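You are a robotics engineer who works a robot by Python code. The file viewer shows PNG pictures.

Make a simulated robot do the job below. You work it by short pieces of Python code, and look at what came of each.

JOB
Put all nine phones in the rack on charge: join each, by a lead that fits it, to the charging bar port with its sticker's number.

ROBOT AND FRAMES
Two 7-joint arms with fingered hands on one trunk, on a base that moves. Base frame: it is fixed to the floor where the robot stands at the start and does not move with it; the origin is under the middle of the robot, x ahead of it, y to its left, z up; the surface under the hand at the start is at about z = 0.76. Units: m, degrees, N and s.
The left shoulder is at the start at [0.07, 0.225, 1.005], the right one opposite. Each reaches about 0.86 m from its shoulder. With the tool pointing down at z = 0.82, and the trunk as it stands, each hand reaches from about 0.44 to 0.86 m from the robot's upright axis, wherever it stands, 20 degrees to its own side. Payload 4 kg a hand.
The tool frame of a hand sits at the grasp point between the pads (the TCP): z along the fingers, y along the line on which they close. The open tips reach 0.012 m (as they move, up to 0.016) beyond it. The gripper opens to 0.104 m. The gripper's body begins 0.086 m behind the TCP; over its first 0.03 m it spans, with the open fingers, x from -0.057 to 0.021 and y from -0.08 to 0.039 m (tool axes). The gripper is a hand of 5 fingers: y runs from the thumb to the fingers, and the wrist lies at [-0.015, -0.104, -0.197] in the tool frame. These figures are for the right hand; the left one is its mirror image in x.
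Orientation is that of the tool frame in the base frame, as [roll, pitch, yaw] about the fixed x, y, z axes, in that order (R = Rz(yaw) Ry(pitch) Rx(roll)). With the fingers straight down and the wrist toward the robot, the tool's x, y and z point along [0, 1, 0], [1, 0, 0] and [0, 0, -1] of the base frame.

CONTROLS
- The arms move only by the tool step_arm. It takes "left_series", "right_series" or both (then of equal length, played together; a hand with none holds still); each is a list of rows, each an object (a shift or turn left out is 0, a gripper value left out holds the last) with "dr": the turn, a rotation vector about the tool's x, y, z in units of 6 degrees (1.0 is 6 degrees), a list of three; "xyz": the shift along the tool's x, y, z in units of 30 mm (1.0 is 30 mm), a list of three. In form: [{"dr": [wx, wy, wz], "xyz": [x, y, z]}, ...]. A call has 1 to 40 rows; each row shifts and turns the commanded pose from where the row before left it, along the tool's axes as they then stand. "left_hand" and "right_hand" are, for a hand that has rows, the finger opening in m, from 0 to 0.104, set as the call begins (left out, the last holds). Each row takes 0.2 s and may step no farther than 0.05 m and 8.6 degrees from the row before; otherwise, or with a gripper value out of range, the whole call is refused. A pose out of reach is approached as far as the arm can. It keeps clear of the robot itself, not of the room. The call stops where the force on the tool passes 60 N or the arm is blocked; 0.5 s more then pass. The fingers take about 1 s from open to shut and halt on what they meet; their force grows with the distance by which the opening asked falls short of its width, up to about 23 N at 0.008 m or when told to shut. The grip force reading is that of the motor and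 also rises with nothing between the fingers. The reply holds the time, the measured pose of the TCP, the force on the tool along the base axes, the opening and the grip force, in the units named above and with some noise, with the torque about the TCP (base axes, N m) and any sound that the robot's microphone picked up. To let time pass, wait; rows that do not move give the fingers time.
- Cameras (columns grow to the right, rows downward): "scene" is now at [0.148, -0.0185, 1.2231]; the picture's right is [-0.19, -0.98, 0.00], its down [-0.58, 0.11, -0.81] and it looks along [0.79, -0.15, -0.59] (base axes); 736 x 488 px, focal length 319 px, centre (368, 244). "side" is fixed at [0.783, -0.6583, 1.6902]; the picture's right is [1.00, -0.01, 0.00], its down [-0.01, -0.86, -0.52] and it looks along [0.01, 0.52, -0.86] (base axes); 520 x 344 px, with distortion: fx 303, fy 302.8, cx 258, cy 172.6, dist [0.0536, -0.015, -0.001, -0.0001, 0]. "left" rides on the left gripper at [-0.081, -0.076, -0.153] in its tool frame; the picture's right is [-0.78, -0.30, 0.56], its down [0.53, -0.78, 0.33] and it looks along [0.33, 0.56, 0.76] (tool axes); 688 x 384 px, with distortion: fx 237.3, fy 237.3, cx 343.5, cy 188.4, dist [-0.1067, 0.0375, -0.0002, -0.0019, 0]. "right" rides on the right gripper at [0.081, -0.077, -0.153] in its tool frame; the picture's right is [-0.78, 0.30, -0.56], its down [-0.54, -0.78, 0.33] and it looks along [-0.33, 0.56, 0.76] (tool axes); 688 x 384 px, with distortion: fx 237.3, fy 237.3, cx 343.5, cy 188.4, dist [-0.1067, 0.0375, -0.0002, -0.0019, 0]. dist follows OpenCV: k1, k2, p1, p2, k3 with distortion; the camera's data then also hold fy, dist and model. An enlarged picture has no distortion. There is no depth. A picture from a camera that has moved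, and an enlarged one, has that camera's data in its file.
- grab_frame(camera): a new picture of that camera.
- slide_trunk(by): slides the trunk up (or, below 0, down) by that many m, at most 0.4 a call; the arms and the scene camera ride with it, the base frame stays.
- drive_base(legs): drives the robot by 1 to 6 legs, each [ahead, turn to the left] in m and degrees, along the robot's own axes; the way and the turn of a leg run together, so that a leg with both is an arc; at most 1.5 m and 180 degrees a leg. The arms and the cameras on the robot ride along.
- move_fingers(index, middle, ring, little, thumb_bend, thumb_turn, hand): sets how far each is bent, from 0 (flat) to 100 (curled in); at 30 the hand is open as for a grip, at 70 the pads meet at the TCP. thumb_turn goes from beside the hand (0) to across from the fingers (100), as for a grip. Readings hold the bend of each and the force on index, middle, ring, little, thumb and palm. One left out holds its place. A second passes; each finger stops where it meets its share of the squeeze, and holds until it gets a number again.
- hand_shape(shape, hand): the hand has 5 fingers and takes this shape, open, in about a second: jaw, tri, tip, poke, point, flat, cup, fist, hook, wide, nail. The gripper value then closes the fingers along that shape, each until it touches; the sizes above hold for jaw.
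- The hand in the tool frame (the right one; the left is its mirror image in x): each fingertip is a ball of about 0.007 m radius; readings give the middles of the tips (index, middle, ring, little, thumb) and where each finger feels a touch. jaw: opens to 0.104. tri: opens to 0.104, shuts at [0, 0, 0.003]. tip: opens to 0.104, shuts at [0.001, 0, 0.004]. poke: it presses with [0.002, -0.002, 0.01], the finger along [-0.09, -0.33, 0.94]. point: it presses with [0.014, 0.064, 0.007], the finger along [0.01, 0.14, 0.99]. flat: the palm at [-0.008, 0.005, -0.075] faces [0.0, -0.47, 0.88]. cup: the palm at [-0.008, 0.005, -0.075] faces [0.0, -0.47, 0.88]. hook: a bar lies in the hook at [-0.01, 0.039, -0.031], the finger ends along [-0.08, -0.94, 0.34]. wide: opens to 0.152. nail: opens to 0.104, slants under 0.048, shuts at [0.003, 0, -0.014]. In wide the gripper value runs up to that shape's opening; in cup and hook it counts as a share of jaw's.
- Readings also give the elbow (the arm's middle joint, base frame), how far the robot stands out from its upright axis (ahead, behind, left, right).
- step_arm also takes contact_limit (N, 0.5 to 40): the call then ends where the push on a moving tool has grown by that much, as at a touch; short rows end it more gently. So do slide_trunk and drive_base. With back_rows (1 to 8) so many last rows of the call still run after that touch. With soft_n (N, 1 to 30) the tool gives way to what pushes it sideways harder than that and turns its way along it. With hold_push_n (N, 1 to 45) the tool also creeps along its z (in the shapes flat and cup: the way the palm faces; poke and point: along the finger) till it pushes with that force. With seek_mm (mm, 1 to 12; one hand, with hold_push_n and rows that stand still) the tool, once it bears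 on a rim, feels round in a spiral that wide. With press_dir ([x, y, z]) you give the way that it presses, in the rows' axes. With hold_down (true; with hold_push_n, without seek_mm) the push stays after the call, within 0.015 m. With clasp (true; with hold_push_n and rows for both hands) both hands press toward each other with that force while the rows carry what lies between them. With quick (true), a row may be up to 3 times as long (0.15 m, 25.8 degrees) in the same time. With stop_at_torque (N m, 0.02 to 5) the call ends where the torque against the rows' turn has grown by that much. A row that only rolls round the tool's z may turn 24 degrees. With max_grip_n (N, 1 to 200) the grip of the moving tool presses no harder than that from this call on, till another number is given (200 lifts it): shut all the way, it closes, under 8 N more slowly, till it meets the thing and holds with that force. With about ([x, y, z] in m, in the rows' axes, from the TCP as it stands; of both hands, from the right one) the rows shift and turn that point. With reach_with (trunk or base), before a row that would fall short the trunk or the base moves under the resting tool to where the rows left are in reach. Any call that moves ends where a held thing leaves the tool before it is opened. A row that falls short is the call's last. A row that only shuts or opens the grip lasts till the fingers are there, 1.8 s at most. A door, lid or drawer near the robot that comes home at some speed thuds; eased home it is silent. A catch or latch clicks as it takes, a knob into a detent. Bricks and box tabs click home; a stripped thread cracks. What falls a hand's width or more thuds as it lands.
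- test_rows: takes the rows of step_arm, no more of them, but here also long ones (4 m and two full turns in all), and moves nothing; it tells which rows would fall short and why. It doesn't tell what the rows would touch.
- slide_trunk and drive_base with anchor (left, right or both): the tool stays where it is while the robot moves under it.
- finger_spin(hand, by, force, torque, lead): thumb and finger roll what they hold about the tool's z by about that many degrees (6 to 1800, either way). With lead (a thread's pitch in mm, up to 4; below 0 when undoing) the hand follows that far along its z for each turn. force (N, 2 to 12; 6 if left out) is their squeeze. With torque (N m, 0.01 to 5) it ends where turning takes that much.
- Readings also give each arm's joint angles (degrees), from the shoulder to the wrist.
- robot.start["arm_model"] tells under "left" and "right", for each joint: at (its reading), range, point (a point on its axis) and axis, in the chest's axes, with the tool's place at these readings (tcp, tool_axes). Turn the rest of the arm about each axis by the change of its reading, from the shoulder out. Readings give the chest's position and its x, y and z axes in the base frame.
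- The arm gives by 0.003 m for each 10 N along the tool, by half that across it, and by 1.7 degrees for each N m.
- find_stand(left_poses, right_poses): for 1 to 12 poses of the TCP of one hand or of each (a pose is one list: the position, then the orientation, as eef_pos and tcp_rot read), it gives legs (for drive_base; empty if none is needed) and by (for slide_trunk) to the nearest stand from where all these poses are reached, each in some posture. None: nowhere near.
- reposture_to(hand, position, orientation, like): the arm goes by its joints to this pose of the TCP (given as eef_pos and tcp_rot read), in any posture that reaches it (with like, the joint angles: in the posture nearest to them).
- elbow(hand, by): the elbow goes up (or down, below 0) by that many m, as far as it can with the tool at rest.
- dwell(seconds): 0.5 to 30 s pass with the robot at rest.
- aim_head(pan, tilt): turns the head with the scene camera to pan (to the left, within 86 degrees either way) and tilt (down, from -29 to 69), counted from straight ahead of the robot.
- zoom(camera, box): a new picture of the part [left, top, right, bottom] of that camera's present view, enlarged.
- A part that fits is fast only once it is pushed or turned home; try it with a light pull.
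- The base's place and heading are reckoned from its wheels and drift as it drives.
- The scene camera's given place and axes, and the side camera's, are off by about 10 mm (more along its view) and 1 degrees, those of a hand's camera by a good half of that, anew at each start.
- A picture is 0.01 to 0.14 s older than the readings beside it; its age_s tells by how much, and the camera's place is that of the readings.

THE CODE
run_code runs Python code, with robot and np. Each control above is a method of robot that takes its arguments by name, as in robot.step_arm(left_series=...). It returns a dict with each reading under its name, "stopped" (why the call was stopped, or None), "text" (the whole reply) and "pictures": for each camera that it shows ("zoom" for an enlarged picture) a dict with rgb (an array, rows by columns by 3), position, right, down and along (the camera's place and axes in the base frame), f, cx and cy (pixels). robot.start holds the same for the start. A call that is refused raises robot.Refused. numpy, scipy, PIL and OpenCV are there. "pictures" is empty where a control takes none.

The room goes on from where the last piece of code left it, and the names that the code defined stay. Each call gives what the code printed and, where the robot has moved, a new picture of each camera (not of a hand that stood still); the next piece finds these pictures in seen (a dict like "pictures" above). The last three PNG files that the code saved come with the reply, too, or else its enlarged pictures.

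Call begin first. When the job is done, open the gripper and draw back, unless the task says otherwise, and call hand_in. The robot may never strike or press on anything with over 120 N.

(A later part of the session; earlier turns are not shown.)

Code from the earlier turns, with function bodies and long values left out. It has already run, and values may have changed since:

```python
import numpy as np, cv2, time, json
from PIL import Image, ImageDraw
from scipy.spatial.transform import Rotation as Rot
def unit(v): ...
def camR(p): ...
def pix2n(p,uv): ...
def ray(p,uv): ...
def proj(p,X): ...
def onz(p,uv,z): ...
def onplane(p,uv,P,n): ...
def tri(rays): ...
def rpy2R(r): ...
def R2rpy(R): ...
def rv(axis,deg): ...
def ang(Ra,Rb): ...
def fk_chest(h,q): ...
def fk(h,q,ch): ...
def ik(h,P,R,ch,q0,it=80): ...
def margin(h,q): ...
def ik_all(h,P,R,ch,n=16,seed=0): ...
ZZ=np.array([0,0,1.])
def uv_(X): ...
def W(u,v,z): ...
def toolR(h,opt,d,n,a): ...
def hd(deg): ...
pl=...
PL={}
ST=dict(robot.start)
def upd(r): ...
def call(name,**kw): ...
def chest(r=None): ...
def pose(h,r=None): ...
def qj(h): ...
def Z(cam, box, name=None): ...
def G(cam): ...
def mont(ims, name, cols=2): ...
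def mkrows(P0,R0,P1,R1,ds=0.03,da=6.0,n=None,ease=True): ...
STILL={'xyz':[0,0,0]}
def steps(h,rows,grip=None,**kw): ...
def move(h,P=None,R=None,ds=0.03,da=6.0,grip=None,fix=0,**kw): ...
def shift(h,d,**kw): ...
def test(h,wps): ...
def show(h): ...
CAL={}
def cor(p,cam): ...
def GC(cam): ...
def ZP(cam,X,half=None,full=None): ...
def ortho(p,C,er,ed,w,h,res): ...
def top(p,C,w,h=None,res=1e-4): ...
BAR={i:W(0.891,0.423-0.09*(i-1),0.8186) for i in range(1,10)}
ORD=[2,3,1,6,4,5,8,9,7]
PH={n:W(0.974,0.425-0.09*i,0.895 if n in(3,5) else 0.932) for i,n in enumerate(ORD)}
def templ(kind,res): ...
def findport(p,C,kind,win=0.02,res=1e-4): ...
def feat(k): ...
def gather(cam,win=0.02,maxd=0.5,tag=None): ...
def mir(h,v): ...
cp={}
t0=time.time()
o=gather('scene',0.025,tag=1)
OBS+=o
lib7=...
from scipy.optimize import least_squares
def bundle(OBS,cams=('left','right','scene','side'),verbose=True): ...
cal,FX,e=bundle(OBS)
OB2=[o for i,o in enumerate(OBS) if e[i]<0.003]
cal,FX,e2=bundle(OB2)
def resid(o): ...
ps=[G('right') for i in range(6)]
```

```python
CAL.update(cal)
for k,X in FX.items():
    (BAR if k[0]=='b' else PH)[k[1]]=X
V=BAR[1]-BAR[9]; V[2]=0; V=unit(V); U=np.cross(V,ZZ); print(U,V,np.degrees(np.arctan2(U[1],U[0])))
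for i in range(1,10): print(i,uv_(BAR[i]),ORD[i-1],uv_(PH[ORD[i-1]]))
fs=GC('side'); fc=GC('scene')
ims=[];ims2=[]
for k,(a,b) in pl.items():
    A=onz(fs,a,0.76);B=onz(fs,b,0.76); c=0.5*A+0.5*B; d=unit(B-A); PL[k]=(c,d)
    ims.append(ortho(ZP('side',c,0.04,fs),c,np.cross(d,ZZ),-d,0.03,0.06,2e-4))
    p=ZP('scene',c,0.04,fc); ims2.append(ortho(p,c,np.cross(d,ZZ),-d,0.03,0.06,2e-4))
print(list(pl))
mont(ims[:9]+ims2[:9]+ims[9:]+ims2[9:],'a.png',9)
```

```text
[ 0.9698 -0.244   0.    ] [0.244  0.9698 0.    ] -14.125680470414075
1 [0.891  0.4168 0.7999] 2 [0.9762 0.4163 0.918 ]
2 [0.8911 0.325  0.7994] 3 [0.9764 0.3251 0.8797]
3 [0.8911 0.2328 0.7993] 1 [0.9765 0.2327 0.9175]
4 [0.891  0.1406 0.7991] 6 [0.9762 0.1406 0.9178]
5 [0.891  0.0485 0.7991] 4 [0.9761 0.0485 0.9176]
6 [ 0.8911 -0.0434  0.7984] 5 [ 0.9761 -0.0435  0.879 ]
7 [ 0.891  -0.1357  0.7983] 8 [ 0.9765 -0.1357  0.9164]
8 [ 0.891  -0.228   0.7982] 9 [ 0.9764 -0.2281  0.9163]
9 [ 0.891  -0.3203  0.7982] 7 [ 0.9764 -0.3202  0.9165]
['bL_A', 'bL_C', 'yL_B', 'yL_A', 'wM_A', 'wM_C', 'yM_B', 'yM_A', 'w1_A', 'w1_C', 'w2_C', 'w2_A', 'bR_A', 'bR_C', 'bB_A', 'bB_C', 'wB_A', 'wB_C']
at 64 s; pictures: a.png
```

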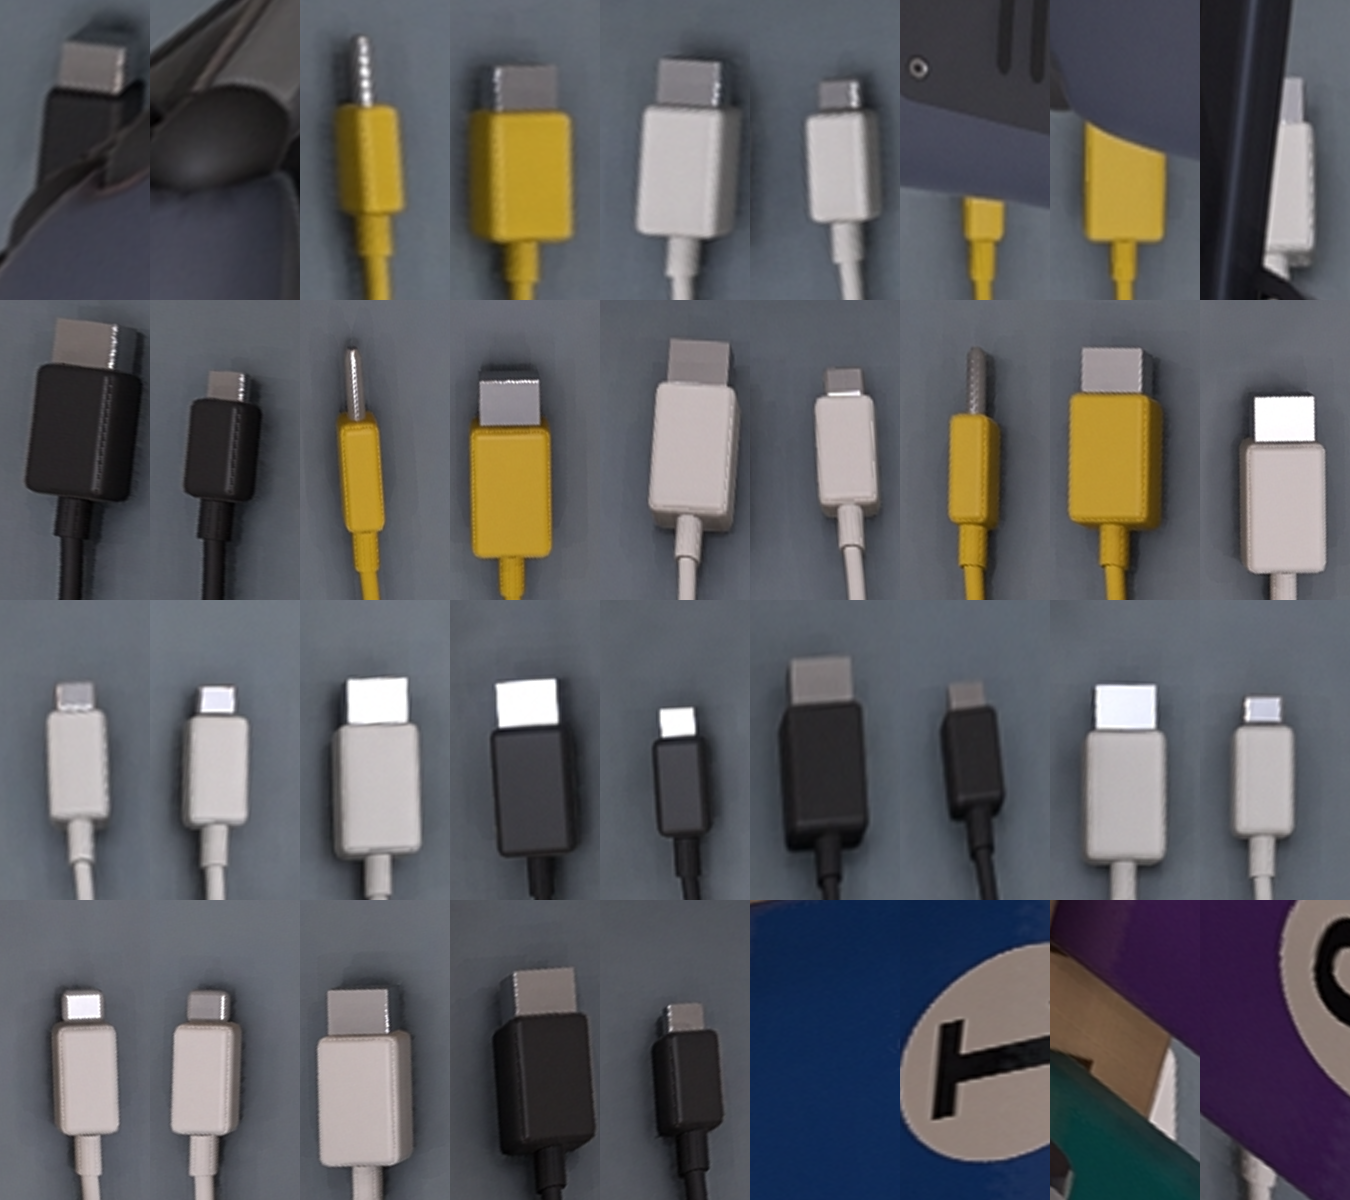

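```python
ims=[]
for g in [0.048,0.036,0.026,0.016,0.008,0.0]:
    r=call('step_arm',right_series=[STILL]*3,right_hand=g)
    print(g,r['right_finger_gap'],r['right_fingertips'][0],r['right_fingertips'][4],r['right_bend'],r['right_grip_force'],r['right_finger forces'])
    if g in(0.026,0.008):
        P,R=pose('right'); X=P+R@np.array([0,0,-0.012])
        ims+= [ZP('right',X,0.035),ZP('scene',X,0.04)]
print(r['text'])
mont(ims,'a.png')
```

```text
0.048 0.0471 [0.0004, 0.0309, -0.014] [0.0009, -0.0311, -0.0135] [60.0, 93.0, 95.0, 96.0, 39.0, 100.0] 0.1 [0.0, 0.0, 0.0, 0.0, 0.0, 0.1]
0.036 0.0364 [0.0019, 0.0252, -0.0139] [0.0026, -0.0248, -0.0153] [67.0, 93.0, 95.0, 96.0, 47.0, 100.0] 0.0 [0.0, 0.0, 0.1, 0.1, 0.0, 0.0]
0.026 0.0257 [0.002, 0.0206, -0.0139] [0.0022, -0.0205, -0.0148] [71.0, 93.0, 95.0, 96.0, 50.0, 100.0] 0.1 [0.0, 0.0, 0.1, 0.0, 0.0, 0.1]
0.016 0.0159 [0.0028, 0.0149, -0.0134] [0.0015, -0.0162, -0.0147] [73.0, 93.0, 95.0, 96.0, 50.0, 100.0] 0.1 [0.0, 0.0, 0.1, 0.1, 0.0, 0.0]
0.008 0.007 [0.003, 0.0117, -0.0137] [0.0034, -0.0119, -0.0149] [74.0, 93.0, 95.0, 96.0, 50.0, 100.0] 0.1 [0.0, 0.0, 0.0, 0.0, 0.0, 0.1]
0.0 0.0 [0.004, 0.0036, -0.015] [0.0023, -0.0054, -0.015] [77.0, 96.0, 98.0, 100.0, 52.0, 100.0] 23.0 [0.0, 0.0, 0.0, 0.0, 0.0, 0.0]
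time_s: 72.1
left_eef_pos: [0.8426, 0.053, 0.9209]
left_tcp_rot: [179.9, 9.9, 65.3]
left_ft_force: [-0.3, -0.2, -0.3]
left_mean force: [0.01, 0.0, -0.06]
left_moment: [-0.03, -0.01, 0.03]
left_finger_gap: 0.1038
left_grip_force: 0.1
left_shape: nail
left_bend: [30.0, 93.0, 95.0, 96.0, 30.0, 97.0]
left_finger forces: [0.1, 0.0, 0.1, 0.0, 0.1, 0.1]
left_fingertips: [[-0.0009, 0.0579, 0.0024], [0.0096, -0.0038, -0.0469], [0.0243, -0.0074, -0.055], [0.0365, -0.0086, -0.0622], [0.0, -0.0589, 0.0027]]
left_joint angles: [63.5, 62.9, -75.8, 116.4, 53.0, -54.5, 53.8]
left_elbow: [0.63, 0.4206, 1.1366]
right_eef_pos: [0.734, -0.3502, 0.9194]
right_tcp_rot: [-179.9, -9.9, 84.9]
right_ft_force: [1.0, -0.2, 0.4]
right_mean force: [0.04, 0.04, 0.07]
right_moment: [0.01, 0.0, 0.01]
right_finger_gap: 0.0
right_grip_force: 23.0
right_shape: nail
right_bend: [77.0, 96.0, 98.0, 100.0, 52.0, 100.0]
right_finger forces: [0.0, 0.0, 0.0, 0.0, 0.0, 0.0]
right_fingertips: [[0.004, 0.0036, -0.015], [-0.0085, -0.0043, -0.0526], [-0.0251, -0.0068, -0.0599], [-0.0359, -0.0072, -0.0658], [0.0023, -0.0054, -0.015]]
right_joint angles: [44.1, 57.7, -51.7, 116.5, 50.5, -63.8, 46.0]
right_elbow: [0.3574, -0.5492, 1.079]
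right joints allow a turn about the tool's z of: [130.0, -200.0]
trunk travel left (down, up): [-0.699, 0.241]
robot x, y, heading: [0.2847, -0.0183, -15.3]
stands out: [0.588, 0.27, 0.582, 0.574]
chest position: [0.2844, -0.0159, 1.2054]
chest axes: [[0.966, -0.2584, -0.0001], [0.2584, 0.966, 0.0], [0.0001, 0.0, 1.0]]
head pan, tilt: [-0.1, 50.1]
at 72 s; pictures: scene, right, side, a.png
```

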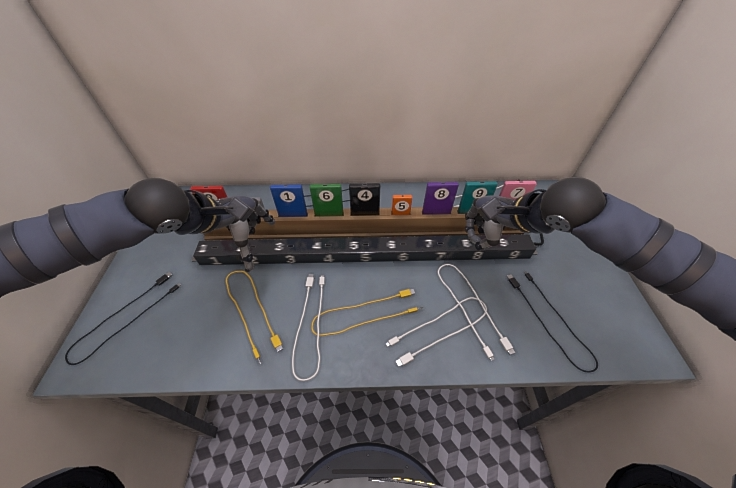

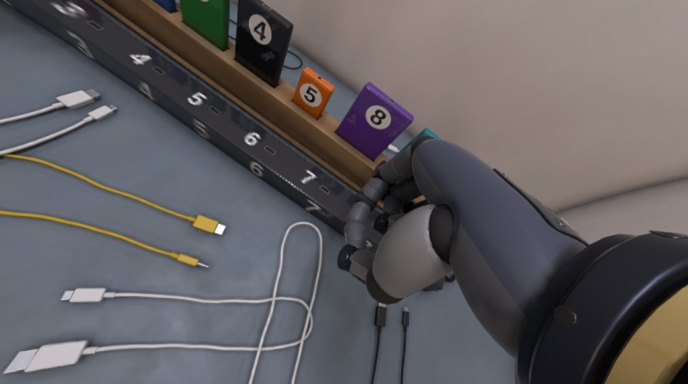

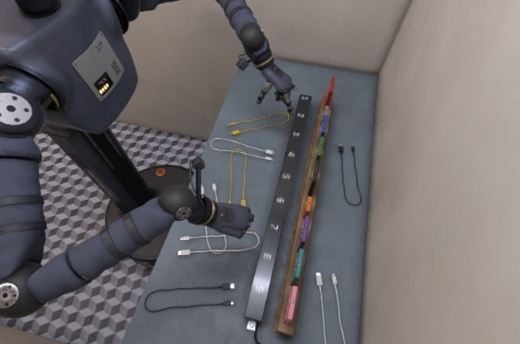

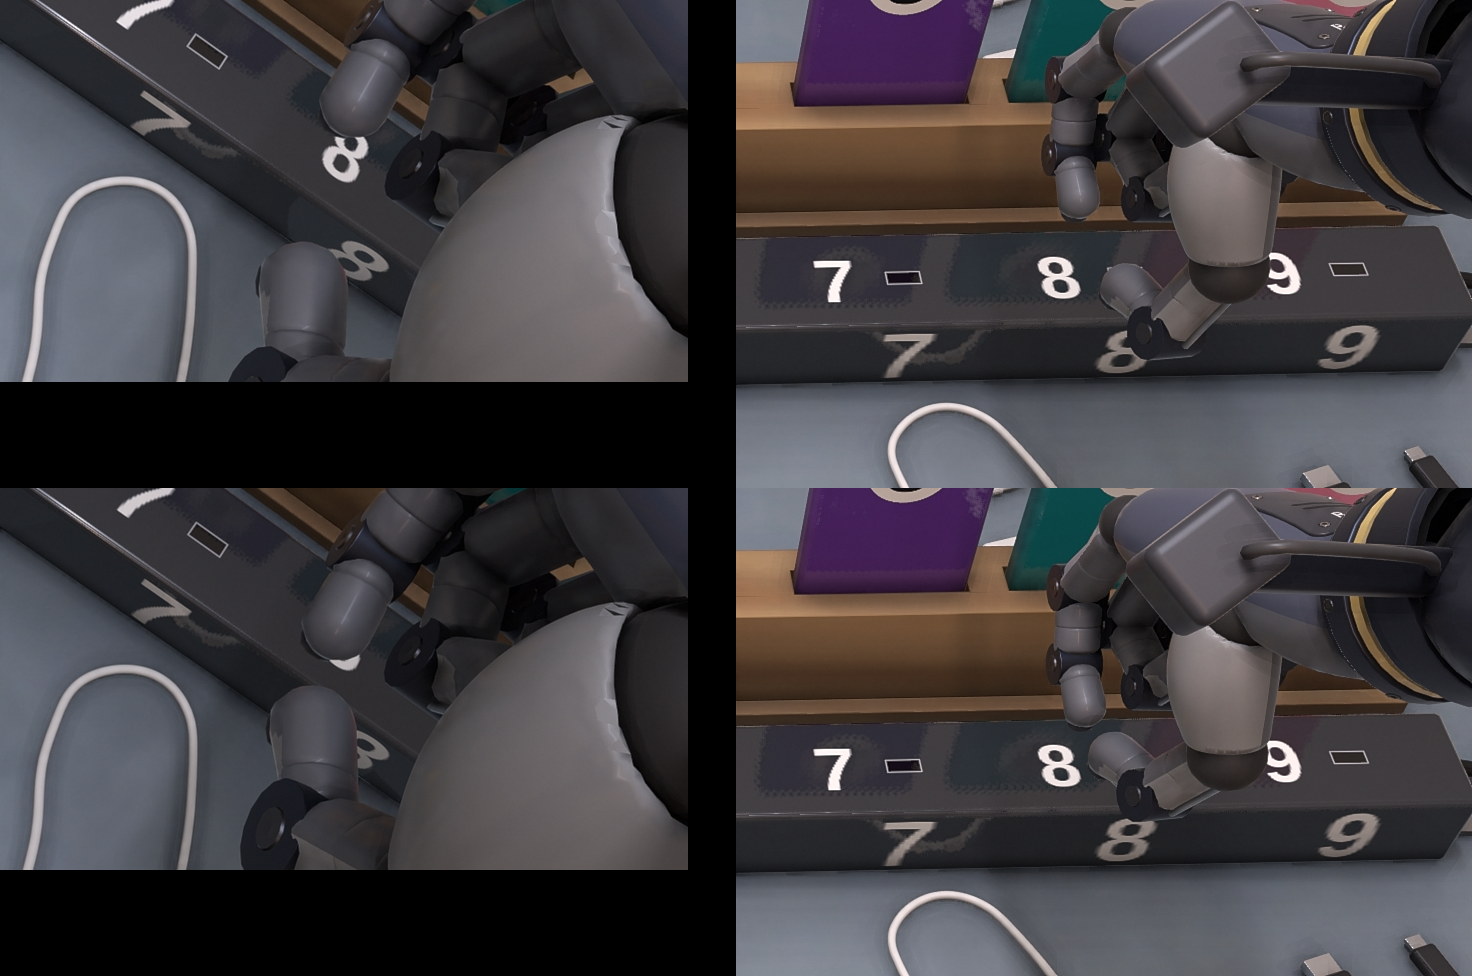

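```python
lib8=r'''
# plug frame: columns (d,w,n); origin = middle of the body's front face
DIM={'A':dict(L=.026,W=.016,T=.008,r=.0012,ls=.009,ws=.012,ts=.0045,rs=.0001),
     'C':dict(L=.022,W=.012,T=.0065,r=.0012,ls=.0065,ws=.0083,ts=.0026,rs=.0006),
     'M':dict(L=.020,W=.0105,T=.0065,r=.0012,ls=.006,ws=.0069,ts=.0019,rs=.0001),
     'R':dict(L=.022,W=.008,T=.008,r=.0012,ls=.014,ws=.0035,ts=.0035,rs=.0017)}
def frame(d,n):
    d=unit(d); n=unit(np.array(n)-d*np.dot(n,d)); return np.stack([d,np.cross(n,d),n],1)
def boxes(D): return [(np.array([-D['L']/2,0,0]),np.array([D['L'],D['W'],D['T']])/2,D['r']),(np.array([D['ls']/2-.001,0,0]),np.array([D['ls']+.002,D['ws'],D['ts']])/2,D['rs'])]
def sdbox(X,b):
    q=np.abs(X-b[0])-(b[1]-b[2]); return np.linalg.norm(np.maximum(q,0),axis=-1)+np.minimum(q.max(-1),0)-b[2]
def edgepts(D,c,step=0.0007,crease=False,relief=True):
    # c: camera position in plug frame -> points, tangents, part id
    B=boxes(D); P=[];T=[];I=[]
    for bi,(ce,hf,r) in enumerate(B):
        hi=np.maximum(hf-r,1e-5)
        for ax in range(3):
            a,b=[(1,2),(0,2),(0,1)][ax]
            for sa in(-1,1):
                for sb in(-1,1):
                    e=ce.copy(); e[a]+=sa*hi[a]; e[b]+=sb*hi[b]; v=c-e
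                    va,vb=sa*v[a]>0,sb*v[b]>0
                    if not(va!=vb or(crease and va and vb and r<0.0004)): continue
                    t=np.zeros(3); t[ax]=1; nn=unit(np.cross(t,v))
                    if nn[a]*sa+nn[b]*sb<0: nn=-nn
                    m=max(1,int(2*hi[ax]/step))
                    for s in (np.arange(m)+.5)/m*2-1:
                        P.append(e+t*s*hi[ax]+(nn*r if va!=vb else 0)); T.append(t); I.append(bi)
    P=np.array(P);T=np.array(T);I=np.array(I); keep=np.ones(len(P),bool)
    dv=c-P; dv/=np.linalg.norm(dv,axis=1)[:,None]; s=np.arange(0,0.03,0.0005)
    for bi in(0,1):
        sd=sdbox(P[:,None]+dv[:,None]*s[None,:,None],B[bi]).min(1); keep&=~((I!=bi)&(sd<0.0002))
    if relief:
        X=P[:,None]+dv[:,None]*np.arange(-.02,.03,.001)[None,:,None]
        keep&=~((np.hypot(X[...,1],X[...,2])<0.003)&(X[...,0]<-D['L'])&(X[...,0]>-D['L']-.02)).any(1)
    return P[keep],T[keep],I[keep]
def occl(p,X,sph):
    o=p['position']; d=X-o; L=np.linalg.norm(d,axis=1); d=d/L[:,None]; hid=np.zeros(len(X),bool)
    for c,r in sph:
        t=d@(c-o); hid|=(t<L+r*0.3)&(np.linalg.norm(c-o-d*t[:,None],axis=1)<r)
    return hid
def prep(p):
    if 'lab' not in p: p['lab']=cv2.GaussianBlur(np.sqrt(p['rgb'].astype(np.float32)+4)*16,(0,0),1.0)
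    return p['lab']
def samp(im,uv):
    m=(uv-0.5).astype(np.float32); return cv2.remap(im,m[...,0],m[...,1],cv2.INTER_LINEAR,borderMode=cv2.BORDER_REPLICATE)
def edgeobs(p,D,O,F,rng,sph=()):
    P,T,I=edgepts(D,F.T@(p['position']-O)); X=O+P@F.T
    k=~occl(p,X,sph); uv=proj(p,X); H,Wd=p['rgb'].shape[:2]; k&=(uv[:,0]>3)&(uv[:,0]<Wd-3)&(uv[:,1]>3)&(uv[:,1]<H-3)
    P,T,I,X,uv=P[k],T[k],I[k],X[k],uv[k]
    if len(P)<3: return None
    t=proj(p,X+T@F.T*1e-4)-uv; t/=np.linalg.norm(t,axis=1)[:,None]+1e-12; nn=np.stack([-t[:,1],t[:,0]],1)
    mpp=((O-p['position'])@p['along'])/p['f']; R_=max(2.5,rng/mpp); s=np.arange(-R_,R_+.01,0.5)
    im=prep(p); g=0
    for dt in(-1.5,0,1.5):
        b=uv[:,None]+t[:,None]*dt+nn[:,None]*s[None,:,None]; g=g+samp(im,b+nn[:,None]*.75)-samp(im,b-nn[:,None]*.75)
    g=np.linalg.norm(g,axis=2)/3/1.73; gw=np.sqrt(g)*np.exp(-0.5*(s/(R_*0.9))**2)
    pk=np.zeros_like(g,bool); pk[:,1:-1]=(g[:,1:-1]>=g[:,:-2])&(g[:,1:-1]>=g[:,2:]); j=np.argmax(gw*pk,1); gm=g[np.arange(len(j)),j]
    w=np.clip(gm/10,0,1)*(gm>2.5)*(j>0)
    return dict(P=P,I=I,n=nn,uv=uv+nn*s[j][:,None],w=w,mpp=mpp,p=p)
def fitplug(views,kind,O,F,flat=False,rngs=(.002,.0015,.001,.0006,.0004),sph=(),D=None,prior=(.01,20),fixz=False):
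    D=D or DIM[kind]; O=np.array(O,float); F=F.copy(); O0,F0=O.copy(),F.copy()
    for rng in rngs:
        ob=[x for x in (edgeobs(p,D,O,F,rng,sph) for p in views) if x]
        def app(x):
            x=x.copy()
            if flat: w=np.array([0,0,x[5]]); x[2]*=(not fixz); return O+x[:3],Rot.from_rotvec(w).as_matrix()@F
            return O+x[:3],Rot.from_rotvec(x[3:]).as_matrix()@F
        def res(x):
            o,f=app(x); e=[np.sum((proj(b['p'],o+b['P']@f.T)-b['uv'])*b['n'],1)*b['mpp']*b['w']/0.0002 for b in ob]
            return np.concatenate(e+[(o-O0)/prior[0],Rot.from_matrix(f@F0.T).as_rotvec()/np.radians(prior[1]),x*1e-2])
        s=least_squares(res,np.zeros(6),loss='cauchy',f_scale=max(0.7,rng/0.0008),x_scale=[1e-3]*3+[.05]*3,max_nfev=30); O,F=app(s.x)
    q=[]
    for p in views:
        b=edgeobs(p,D,O,F,.0004,sph)
        q.append((0,0) if b is None else (len(b['w']),round(float(np.mean((b['w']>0.3)&(np.abs(np.sum((proj(p,O+b['P']@F.T)-b['uv'])*b['n'],1))*b['mpp']<0.00035))),2)))
    return O,F,q
def score(views,D,O,F,sph=(),blur=2.0):
    t=0;n=0
    for p in views:
        if ('gr',blur) not in p:
            im=cv2.GaussianBlur(prep(p),(0,0),blur); p[('gr',blur)]=(cv2.Sobel(im,cv2.CV_32F,1,0)/8*blur,cv2.Sobel(im,cv2.CV_32F,0,1)/8*blur)
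    return t
def crop(p,X,half,size=360,up=None):
    # virtual camera looking at X, world-up (or given) upward
    a=unit(X-p['position']); up=ZZ if up is None else up
    if abs(a@up)>0.97: up=U
    r=unit(np.cross(a,up)); dn=np.cross(a,r); dist=np.linalg.norm(X-p['position'])
    im=ortho(p,X,r,dn,2*half,2*half,2*half/size)
    return dict(rgb=im,position=p['position'],right=r,down=dn,along=a,f=size/(2*half)*dist,cx=size/2,cy=size/2)
def overlay(p,kind,O,F,half=0.028,size=360,sph=(),D=None,pts=(),C=None,gain=1.0):
    D=D or DIM[kind]; c=crop(p,O-F[:,0]*0.006 if C is None else C,half,size); im=np.clip(c['rgb']*gain,0,255).astype(np.uint8)
    P,T,I=edgepts(D,F.T@(p['position']-O),0.001); X=O+P@F.T; X=X[~occl(p,X,sph)]
    for u in proj(c,X): cv2.circle(im,(int((u[0]-.5)*16),int((u[1]-.5)*16)),12,(255,0,0),-1,cv2.LINE_AA,4)
    for X in pts:
        u=proj(c,X); cv2.circle(im,(int((u[0]-.5)*16),int((u[1]-.5)*16)),24,(0,255,0),-1,cv2.LINE_AA,4)
    return im
def views_of(X,cams,half=0.03):
    return [p for p in (ZP(c,X,half) for c in cams) if p is not None]
def heading(d): return float(np.degrees(np.arctan2(d@V,d@U)))
'''
open('lib8.py','w').write(lib8); exec(lib8)
ims=[];VW={}
for k,kind in [('wM_A','A'),('wM_C','C')]:
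    c,d=PL[k]; vs=views_of(c,['scene','side','left','right']); VW[k]=vs
    ims+=[top(p,c,0.072,0.072,2e-4) for p in vs]
mont(ims,'a.png',4)
```

```text
at 72 s; pictures: a.png
```

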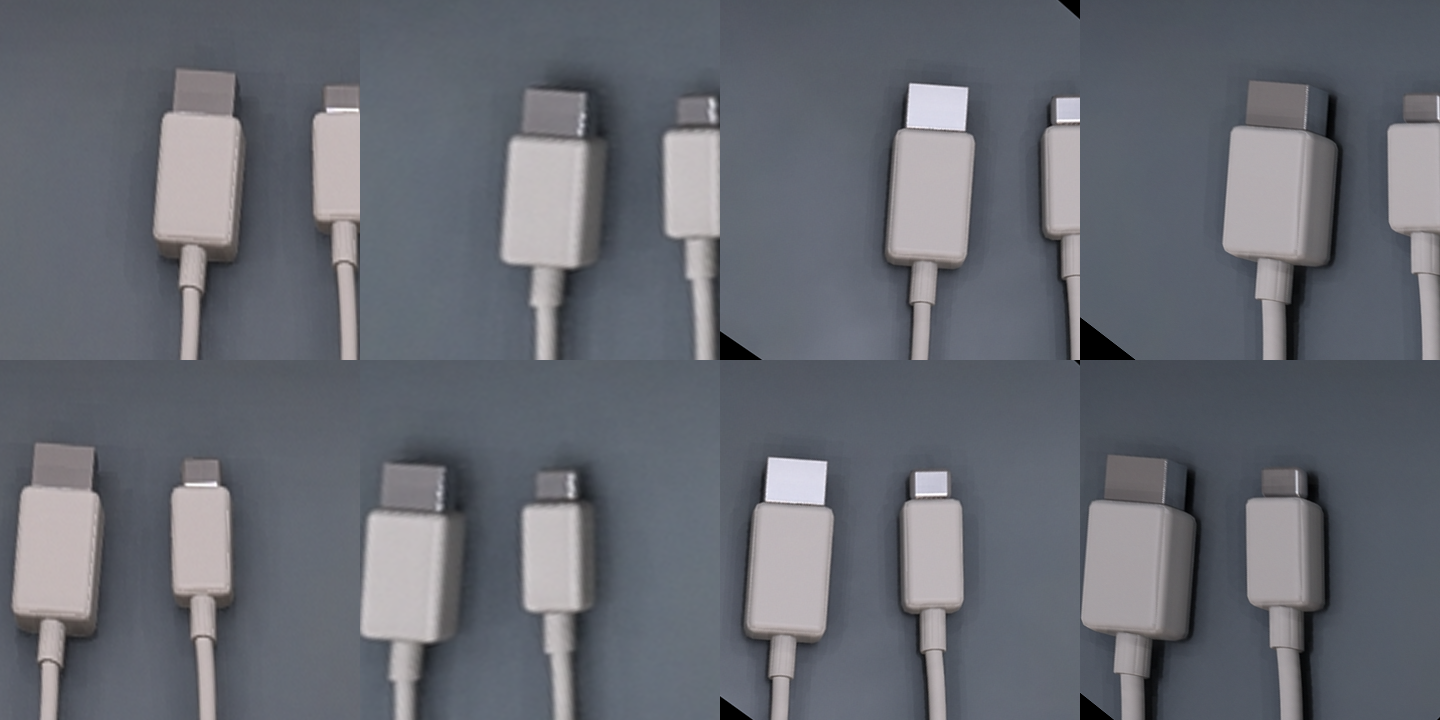

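```python
lib9=r'''
def grads(p,blur):
    key=('gr',round(blur,1))
    if key not in p:
        im=cv2.GaussianBlur(prep(p),(0,0),blur); s=np.hypot(blur,1)*2.5/8/1.73
        p[key]=np.concatenate([cv2.Sobel(im,cv2.CV_32F,1,0)*s,cv2.Sobel(im,cv2.CV_32F,0,1)*s],2)
    return p[key]
def coarse(views,kind,cands,offs,sph=(),blurm=0.0004,nbest=1):
    D=DIM[kind]; out=[]
    for O,F in cands:
        tot=np.zeros(len(offs)); cnt=0
        for p in views:
            P,T,I=edgepts(D,F.T@(p['position']-O),0.0016,relief=False); X=O+P@F.T; k=~occl(p,X,sph)
            if k.sum()<5: continue
            X=X[k];T=T[k]; uv=proj(p,X); t=proj(p,X+T@F.T*1e-4)-uv; t/=np.linalg.norm(t,axis=1)[:,None]+1e-12
            mpp=((O-p['position'])@p['along'])/p['f']; g=grads(p,max(0.6,blurm/mpp)); H,Wd=g.shape[:2]
            du=proj(p,O+offs)-proj(p,O); q=uv[None]+du[:,None]
            s=g[np.clip(q[...,1].astype(int),0,H-1),np.clip(q[...,0].astype(int),0,Wd-1)]
            gn=np.linalg.norm(-s[...,:3]*t[None,:,1:2]+s[...,3:]*t[None,:,0:1],axis=2); gt=np.linalg.norm(s[...,:3]*t[None,:,0:1]+s[...,3:]*t[None,:,1:2],axis=2)
            e=np.maximum(gn-gt,0); tot+=(e/(e+12)).sum(1); cnt+=len(X)
        if cnt: j=np.argmax(tot); out.append((tot[j]/cnt,O+offs[j],F))
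    out.sort(key=lambda x:-x[0]); return out[0] if nbest==1 else out[:nbest]
def grid(axes,rs,st):
    g=np.meshgrid(*[np.arange(-r,r+1e-9,st) for r in rs]); return sum(a.reshape(-1,1)*np.array(e) for a,e in zip(g,axes))
TZ=0.758
def findflat(kind,c,d,cams=('scene','side'),r=0.008,dyaw=12,vs=None,sph=(),name=None,n=None):
    D=DIM[kind]; c=np.array([c[0],c[1],TZ+D['T']/2]); vs=vs or views_of(c,cams,0.03+r)
    cands=[]
    for y in np.arange(-dyaw,dyaw+.1,4):
        F=frame(rv(ZZ,y)@d,ZZ if n is None else rv(ZZ,y)@n); cands.append((c+F[:,0]*D['L']/2,F))
    s,O,F=coarse(vs,kind,cands,grid([U,V],[r,r],0.0007),sph)
    O,F,q=fitplug(vs,kind,O,F,flat=True,rngs=(.0012,.0008,.0005),sph=sph,prior=(.002,20))
    print(kind,'score',round(s,2),'mid',uv_(O-F[:,0]*D['L']/2),'hd',round(heading(F[:,0]),1),q)
    return O,F,vs
'''
open('lib9.py','w').write(lib9); exec(lib9)
ims=[];FIT={}
t0=time.time()
for k,kind in [('wM_A','A'),('wM_C','C'),('yL_B','R'),('bR_C','M')]:
    c,d=PL[k]; O,F,vs=findflat(kind,c,d,cams=['scene','side','left','right'] if k[0]=='w' else (['scene','side','left'] if k[0]=='y' else ['scene','side','right']),vs=VW.get(k)); FIT[k]=(O,F); VW[k]=vs
    o=[overlay(p,kind,O,F,0.024) for p in vs]; ims+=o+[np.zeros_like(o[0])]*(4-len(o))
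print(time.time()-t0)
mont(ims,'a.png',4)
```

```text
A score 0.52 mid [0.8074 0.1825 0.762 ] hd -5.5 [(152, 0.14), (134, 0.27), (156, 0.71), (155, 0.66)]
C score 0.46 mid [0.8108 0.1538 0.7612] hd 4.8 [(107, 0.07), (97, 0.38), (109, 0.56), (108, 0.61)]
R score 0.58 mid [0.6398 0.278  0.7613] hd -148.7 [(111, 0.36), (105, 0.53)]
M score 0.6 mid [ 0.811  -0.3435  0.7608] hd 17.9 [(98, 0.55), (91, 0.67), (99, 0.6)]
10.178560256958008
at 72 s; pictures: a.png
```

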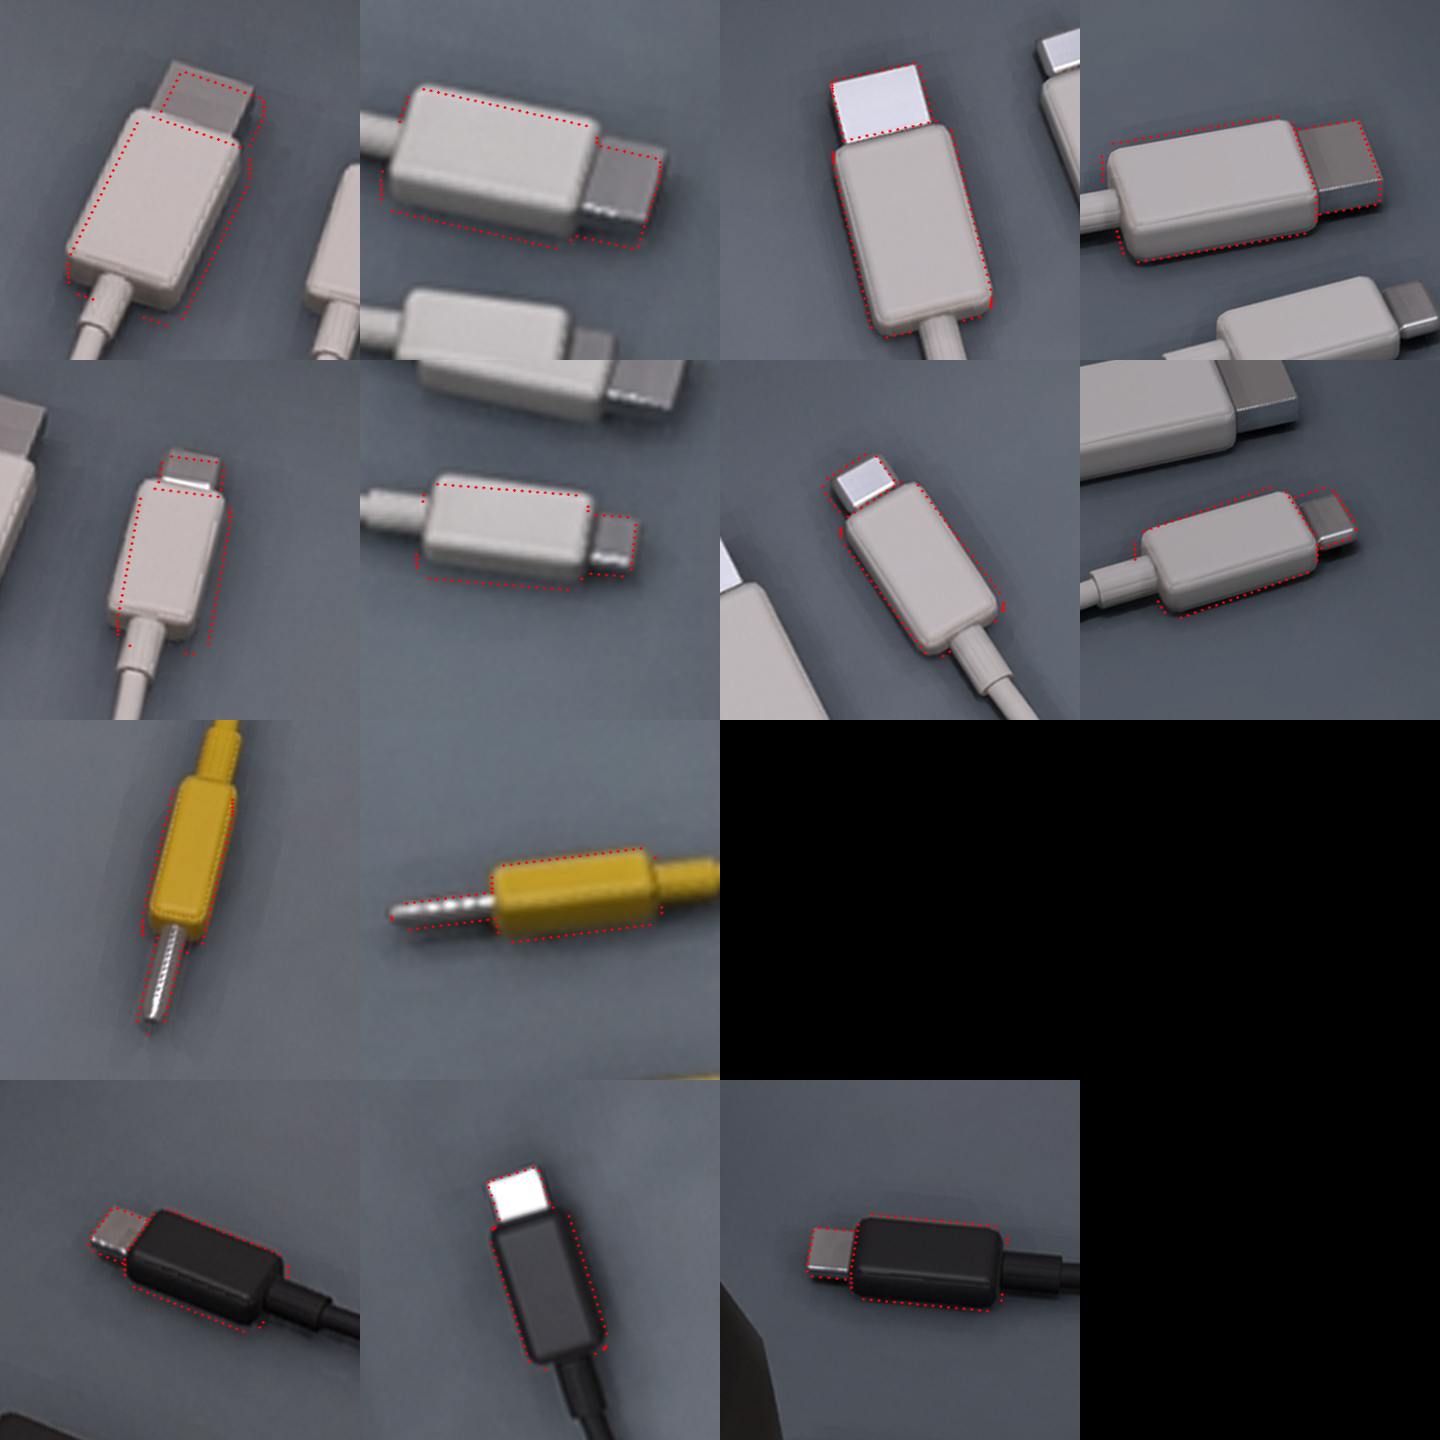

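```python
def fitdims(items,kind,iters=3):
    D=DIM[kind]; keys=['L','W','T','ls','ws','ts']
    st=[]
    for p,O,F in items:
        s,O1,F1=coarse([p],kind,[(O,F)],grid([U,V],[.003,.003],.0004)); st.append([p,O1,F1])
    for it in range(iters):
        for s in st:
            s[1],s[2],q=fitplug([s[0]],kind,s[1],s[2],flat=True,fixz=True,rngs=(.0008,.0006))
        ob=[edgeobs(p,D,O,F,.0007) for p,O,F in st]
        def res(x):
            e=[]
            for i,(b,(p,O,F)) in enumerate(zip(ob,st)):
                P=b['P']*np.where(b['I'][:,None]==0,1+x[:3],1+x[3:6]); y=x[6+3*i:9+3*i]
                e.append(np.sum((proj(p,O+np.array([y[0],y[1],0])*.01+P@(rv(ZZ,np.degrees(y[2]))@F).T)-b['uv'])*b['n'],1)*b['w']/1.0)
            return np.concatenate(e+[x[:6]/0.1])
        x=least_squares(res,np.zeros(6+3*len(st)),loss='cauchy').x
        for k,s in zip(keys,x[:6]): D[k]=float(D[k]*(1+s))
        print(kind,{k:round(D[k]*1000,2) for k in keys})
    return st
more={}
for k,kind,cams in [('bR_A','A',['scene','side','right']),('w1_C','C',['scene','right']),('w1_A','A',['scene','right']),('yM_B','R',['scene','left','right']),('yM_A','A',['scene','left','right']),('yL_A','A',['scene','left']),('bL_C','M',['scene','left'])]:
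    c,d=PL[k]; O,F,vs=findflat(kind,c,d,cams=cams); FIT[k]=(O,F); VW[k]=vs
ims=[]
for kind,ks in [('A',['wM_A','bR_A','w1_A','yM_A','yL_A']),('C',['wM_C','w1_C']),('M',['bR_C','bL_C']),('R',['yL_B','yM_B'])]:
    st=fitdims([(p,)+FIT[k] for k in ks for p in VW[k] if p['cam']!='side'],kind)
    ims+=[overlay(p,kind,O,F,0.022) for p,O,F in st if p['cam']!='scene'][:3]
mont(ims,'a.png',4)
```

```text
A score 0.54 mid [ 0.795  -0.3026  0.7618] hd 18.4 [(155, 0.39), (140, 0.63), (156, 0.43)]
C score 0.55 mid [ 0.6599 -0.006   0.7622] hd 116.5 [(99, 0.57), (108, 0.67)]
A score 0.47 mid [ 0.6221 -0.0279  0.762 ] hd 117.5 [(139, 0.52), (155, 0.46)]
R score 0.52 mid [ 0.7287 -0.0533  0.7627] hd -77.5 [(111, 0.59), (108, 0.58), (111, 0.5)]
A score 0.61 mid [ 0.7715 -0.0405  0.763 ] hd -75.6 [(156, 0.62), (149, 0.95), (138, 0.55)]
A score 0.53 mid [0.6614 0.2393 0.7519] hd -149.5 [(140, 0.55), (157, 0.71)]
M score 0.42 mid [0.8066 0.5081 0.7512] hd -37.1 [(99, 0.66), (87, 0.31)]
A {'L': 25.71, 'W': 15.65, 'T': 8.36, 'ls': 9.07, 'ws': 11.64, 'ts': 4.82}
A {'L': 25.42, 'W': 15.54, 'T': 8.35, 'ls': 9.04, 'ws': 11.49, 'ts': 4.94}
A {'L': 25.36, 'W': 15.54, 'T': 8.18, 'ls': 9.01, 'ws': 11.54, 'ts': 4.82}
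C {'L': 21.83, 'W': 11.73, 'T': 7.0, 'ls': 6.16, 'ws': 7.82, 'ts': 2.87}
C {'L': 21.65, 'W': 11.65, 'T': 7.08, 'ls': 6.14, 'ws': 7.7, 'ts': 2.97}
C {'L': 21.56, 'W': 11.63, 'T': 7.11, 'ls': 6.13, 'ws': 7.73, 'ts': 3.02}
M {'L': 19.98, 'W': 9.78, 'T': 6.68, 'ls': 5.85, 'ws': 6.51, 'ts': 1.9}
M {'L': 19.67, 'W': 9.49, 'T': 6.97, 'ls': 5.8, 'ws': 6.42, 'ts': 1.92}
M {'L': 19.56, 'W': 9.61, 'T': 6.8, 'ls': 5.8, 'ws': 6.39, 'ts': 1.92}
R {'L': 21.76, 'W': 7.74, 'T': 6.58, 'ls': 13.73, 'ws': 3.39, 'ts': 3.52}
R {'L': 21.21, 'W': 7.54, 'T': 7.5, 'ls': 14.08, 'ws': 3.36, 'ts': 3.55}
R {'L': 21.16, 'W': 7.51, 'T': 7.41, 'ls': 14.05, 'ws': 3.32, 'ts': 3.53}
at 72 s; pictures: a.png
```

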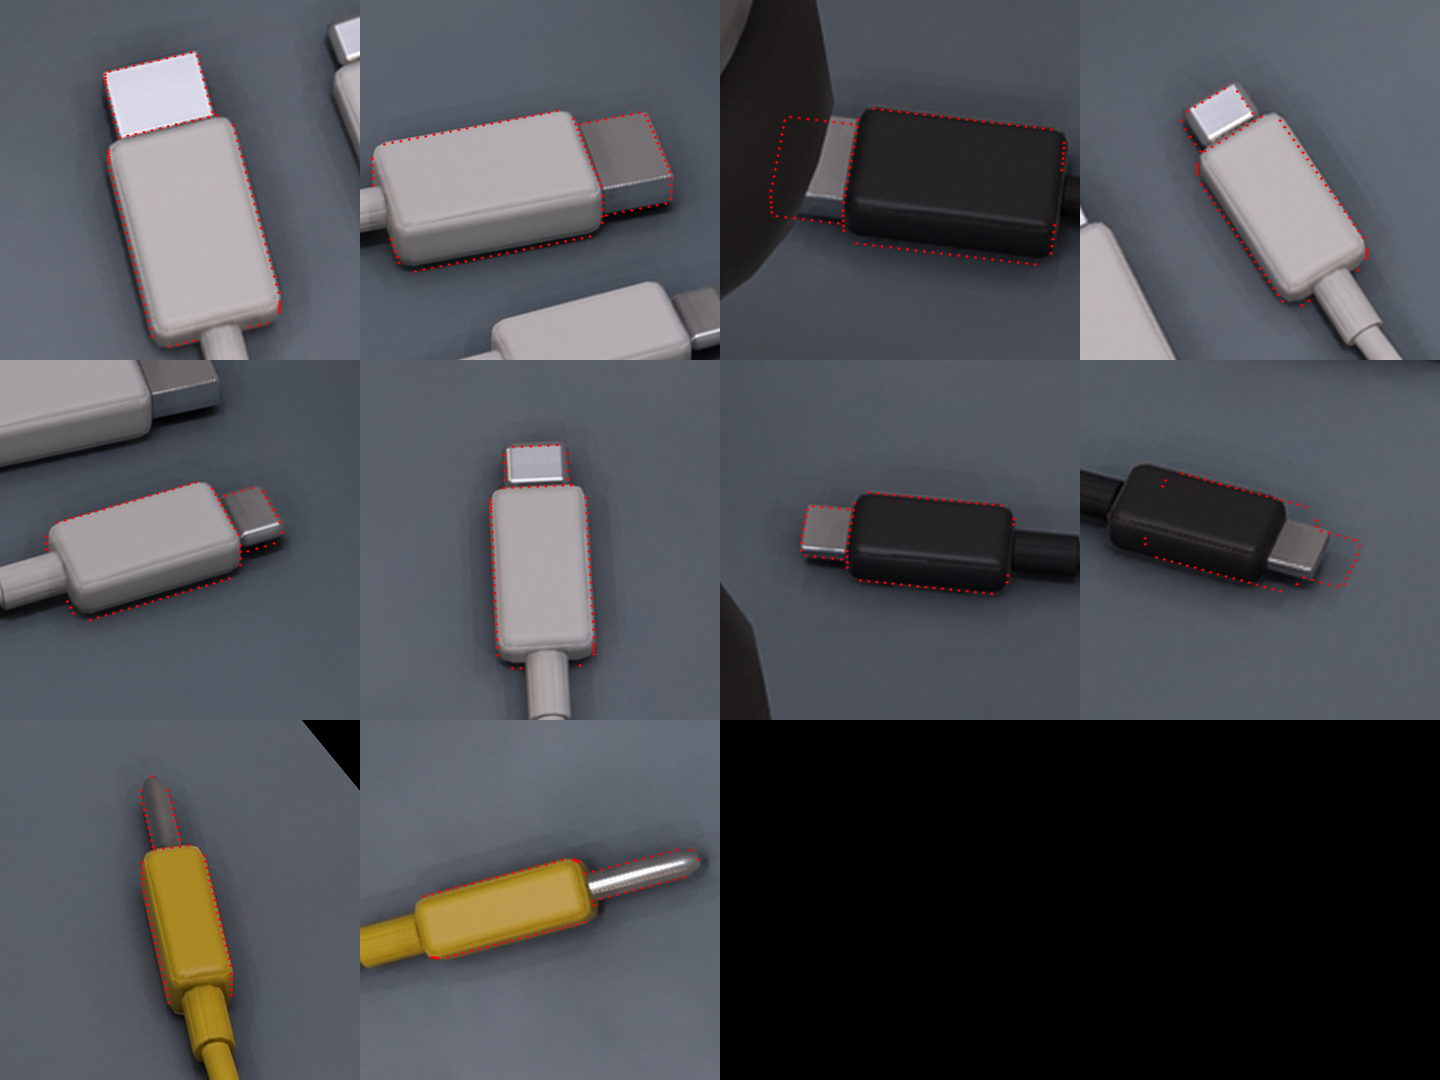

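```python
lib10=r'''
DIM.update({'A':dict(L=.0258,W=.0158,T=.008,r=.0012,ls=.009,ws=.0119,ts=.0045,rs=.0001),
 'C':dict(L=.0218,W=.0118,T=.0065,r=.0012,ls=.0064,ws=.0082,ts=.0025,rs=.0006),
 'M':dict(L=.0198,W=.0099,T=.0065,r=.0012,ls=.006,ws=.0068,ts=.0019,rs=.0001),
 'R':dict(L=.0216,W=.0077,T=.0077,r=.0012,ls=.014,ws=.0035,ts=.0035,rs=.0017)})
def mx(h,p): p=np.array(p,float); return p*np.array([1 if h=='right' else -1,1,1])
HS={'cam':((0.085,-0.084,-0.162),.026),'stalk':((0.045,-0.083,-0.165),.015),'loop':((0.07,-0.102,-0.188),.012),'wrist':((-0.015,-0.104,-0.197),.052),'flange':((-0.015,-0.068,-0.149),.042),
    'hand1':((-0.015,-0.04,-0.112),.036),'hand2':((-0.015,-0.008,-0.085),.036),'kn_i':((0.012,0.026,-0.066),.014),'kn_l':((-0.045,0.012,-0.08),.014),'pip_i':((0.008,0.042,-0.033),.010),
    'pip_l':((-0.048,0.025,-0.055),.009),'dip_l':((-0.042,0.007,-0.05),.008),'pip_m':((-0.012,0.03,-0.038),.01),'pip_r':((-0.03,0.028,-0.043),.01),'thenar':((0.008,-0.04,-0.065),.02),'th_ip':((0.003,-0.038,-0.03),.011)}
BOX={'bar':((0.869,-0.37,0.7),(0.913,0.465,0.80)),'rack':((0.945,-0.375,0.7),(1.007,0.47,0.835)),'phones':((0.969,-0.36,0.7),(0.983,0.455,0.919)),'table':((0.585,-1,0.7),(2,1,0.758)),
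     'wallB':((1.20,-2,0),(3,2,3)),'wallL':((-2,0.685,0),(3,2,3)),'wallR':((-2,-2,0),(3,-0.595,3))}
def clear(h,P,R,skip=()):
    best=(9,None,None)
    for k,(c,r) in HS.items():
        X=uv_(P+R@mx(h,c))
        for b,(lo,hi) in BOX.items():
            if b in skip: continue
            q=np.maximum(np.array(lo)-X,X-np.array(hi)); d=np.linalg.norm(np.maximum(q,0))+min(q.max(),0)-r
            if d<best[0]: best=(round(float(d),4),k,b)
    return best
def clearpath(h,wps,start=None):
    P0,R0=start or pose(h); best=(9,)
    for P,R in wps:
        w=Rot.from_matrix(R0.T@R).as_rotvec()
        for s in np.linspace(0,1,12)[1:]:
            c=clear(h,P0+(P-P0)*s,R0@Rot.from_rotvec(w*s).as_matrix())
            if c[0]<best[0]: best=c
        P0,R0=P,R
    return best
def go(h,wps,minc=0.004,**kw):
    c=clearpath(h,wps); t=test(h,wps)
    if c[0]<minc or not t.startswith('every row'):
        print('NOT MOVED',c,t[:700]); raise RuntimeError('path')
    P0,R0=pose(h); rows=[]; ds=kw.pop('ds',0.03); da=kw.pop('da',6.0)
    for P,R in wps: rows+=mkrows(P0,R0,np.array(P),R,ds,da); P0,R0=np.array(P),R
    r=steps(h,rows,**kw)
    if r['stopped']: raise RuntimeError('stopped')
    P1,R1=pose(h)
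    if np.linalg.norm(P1-P0)>0.005 or ang(R1,R0)>2.5: print('SHORT',h,np.round((P1-P0)*1000,1),round(ang(R1,R0),1))
    return r
def PIN(h): return mx(h,(0.002,0,-0.0145))
def tips(h):
    P,R=pose(h); t=np.array(ST[h+'_fingertips']); return P+t@R.T
def fsph(h):
    P,R=pose(h); t=np.array(ST[h+'_fingertips']); s=[]
    for i,sg in((0,1),(4,-1)):
        for k,r in((0,.0082),(.008,.009),(.016,.0105),(.026,.012)): s.append((P+R@(t[i]+k*unit([0,sg*0.9,-0.4 if i==0 else -0.15])),r))
    for k in('hand1','hand2','thenar','kn_i','pip_i','pip_m','pip_r','pip_l','dip_l','kn_l','th_ip'): s.append((P+R@mx(h,HS[k][0]),HS[k][1]))
    return s
def pickpose(h,kind,O,F,opt,a,back=0.011,n=None):
    d=unit(F[:,0]*np.array([1,1,0])); R=toolR(h,opt,d,ZZ,a); g=O-F[:,0]*back; g[2]=TZ+0.007
    return g-R@PIN(h),R
'''
open('lib10.py','w').write(lib10); exec(lib10)
O,F=FIT['wM_A']
P,R=pickpose('left','A',O,F,'B',25)
print(clear('left',P,R))
r=call('step_arm',left_series=[STILL]*3,left_hand=0.024,right_series=[STILL]*3,right_hand=0.03)
P0,R0=pose('left')
go('left',[(P+ZZ*0.13,R),(P+ZZ*0.025,R)]); show('left')
vs=views_of(O,['left','scene','side'],0.04)
O,F,_=findflat('A',O-F[:,0]*0.013,F[:,0],vs=vs[:1],r=0.003,dyaw=4,sph=fsph('left'))
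mont([overlay(p,'A',O,F,0.04,480,pts=tips('left')[[0,4]]) for p in vs],'a.png',3)
```

```text
(0.0093, 'pip_r', 'table')
left uvz [0.815  0.181  0.7738] q [  60.4   20.5  -98.5   91.    29.3 -103.8  171.6] elbow [0.63   0.3701 1.048 ] F [-0.6, 0.3, 0.0] gap 0.0256 ff [0.1, 0.0, 0.0, 0.1, 0.0, 0.0] chest z 1.2055
A score 0.72 mid [0.8083 0.1829 0.7607] hd -3.8 [(81, 0.96)]
at 79 s; pictures: scene, right, left, side, a.png
```

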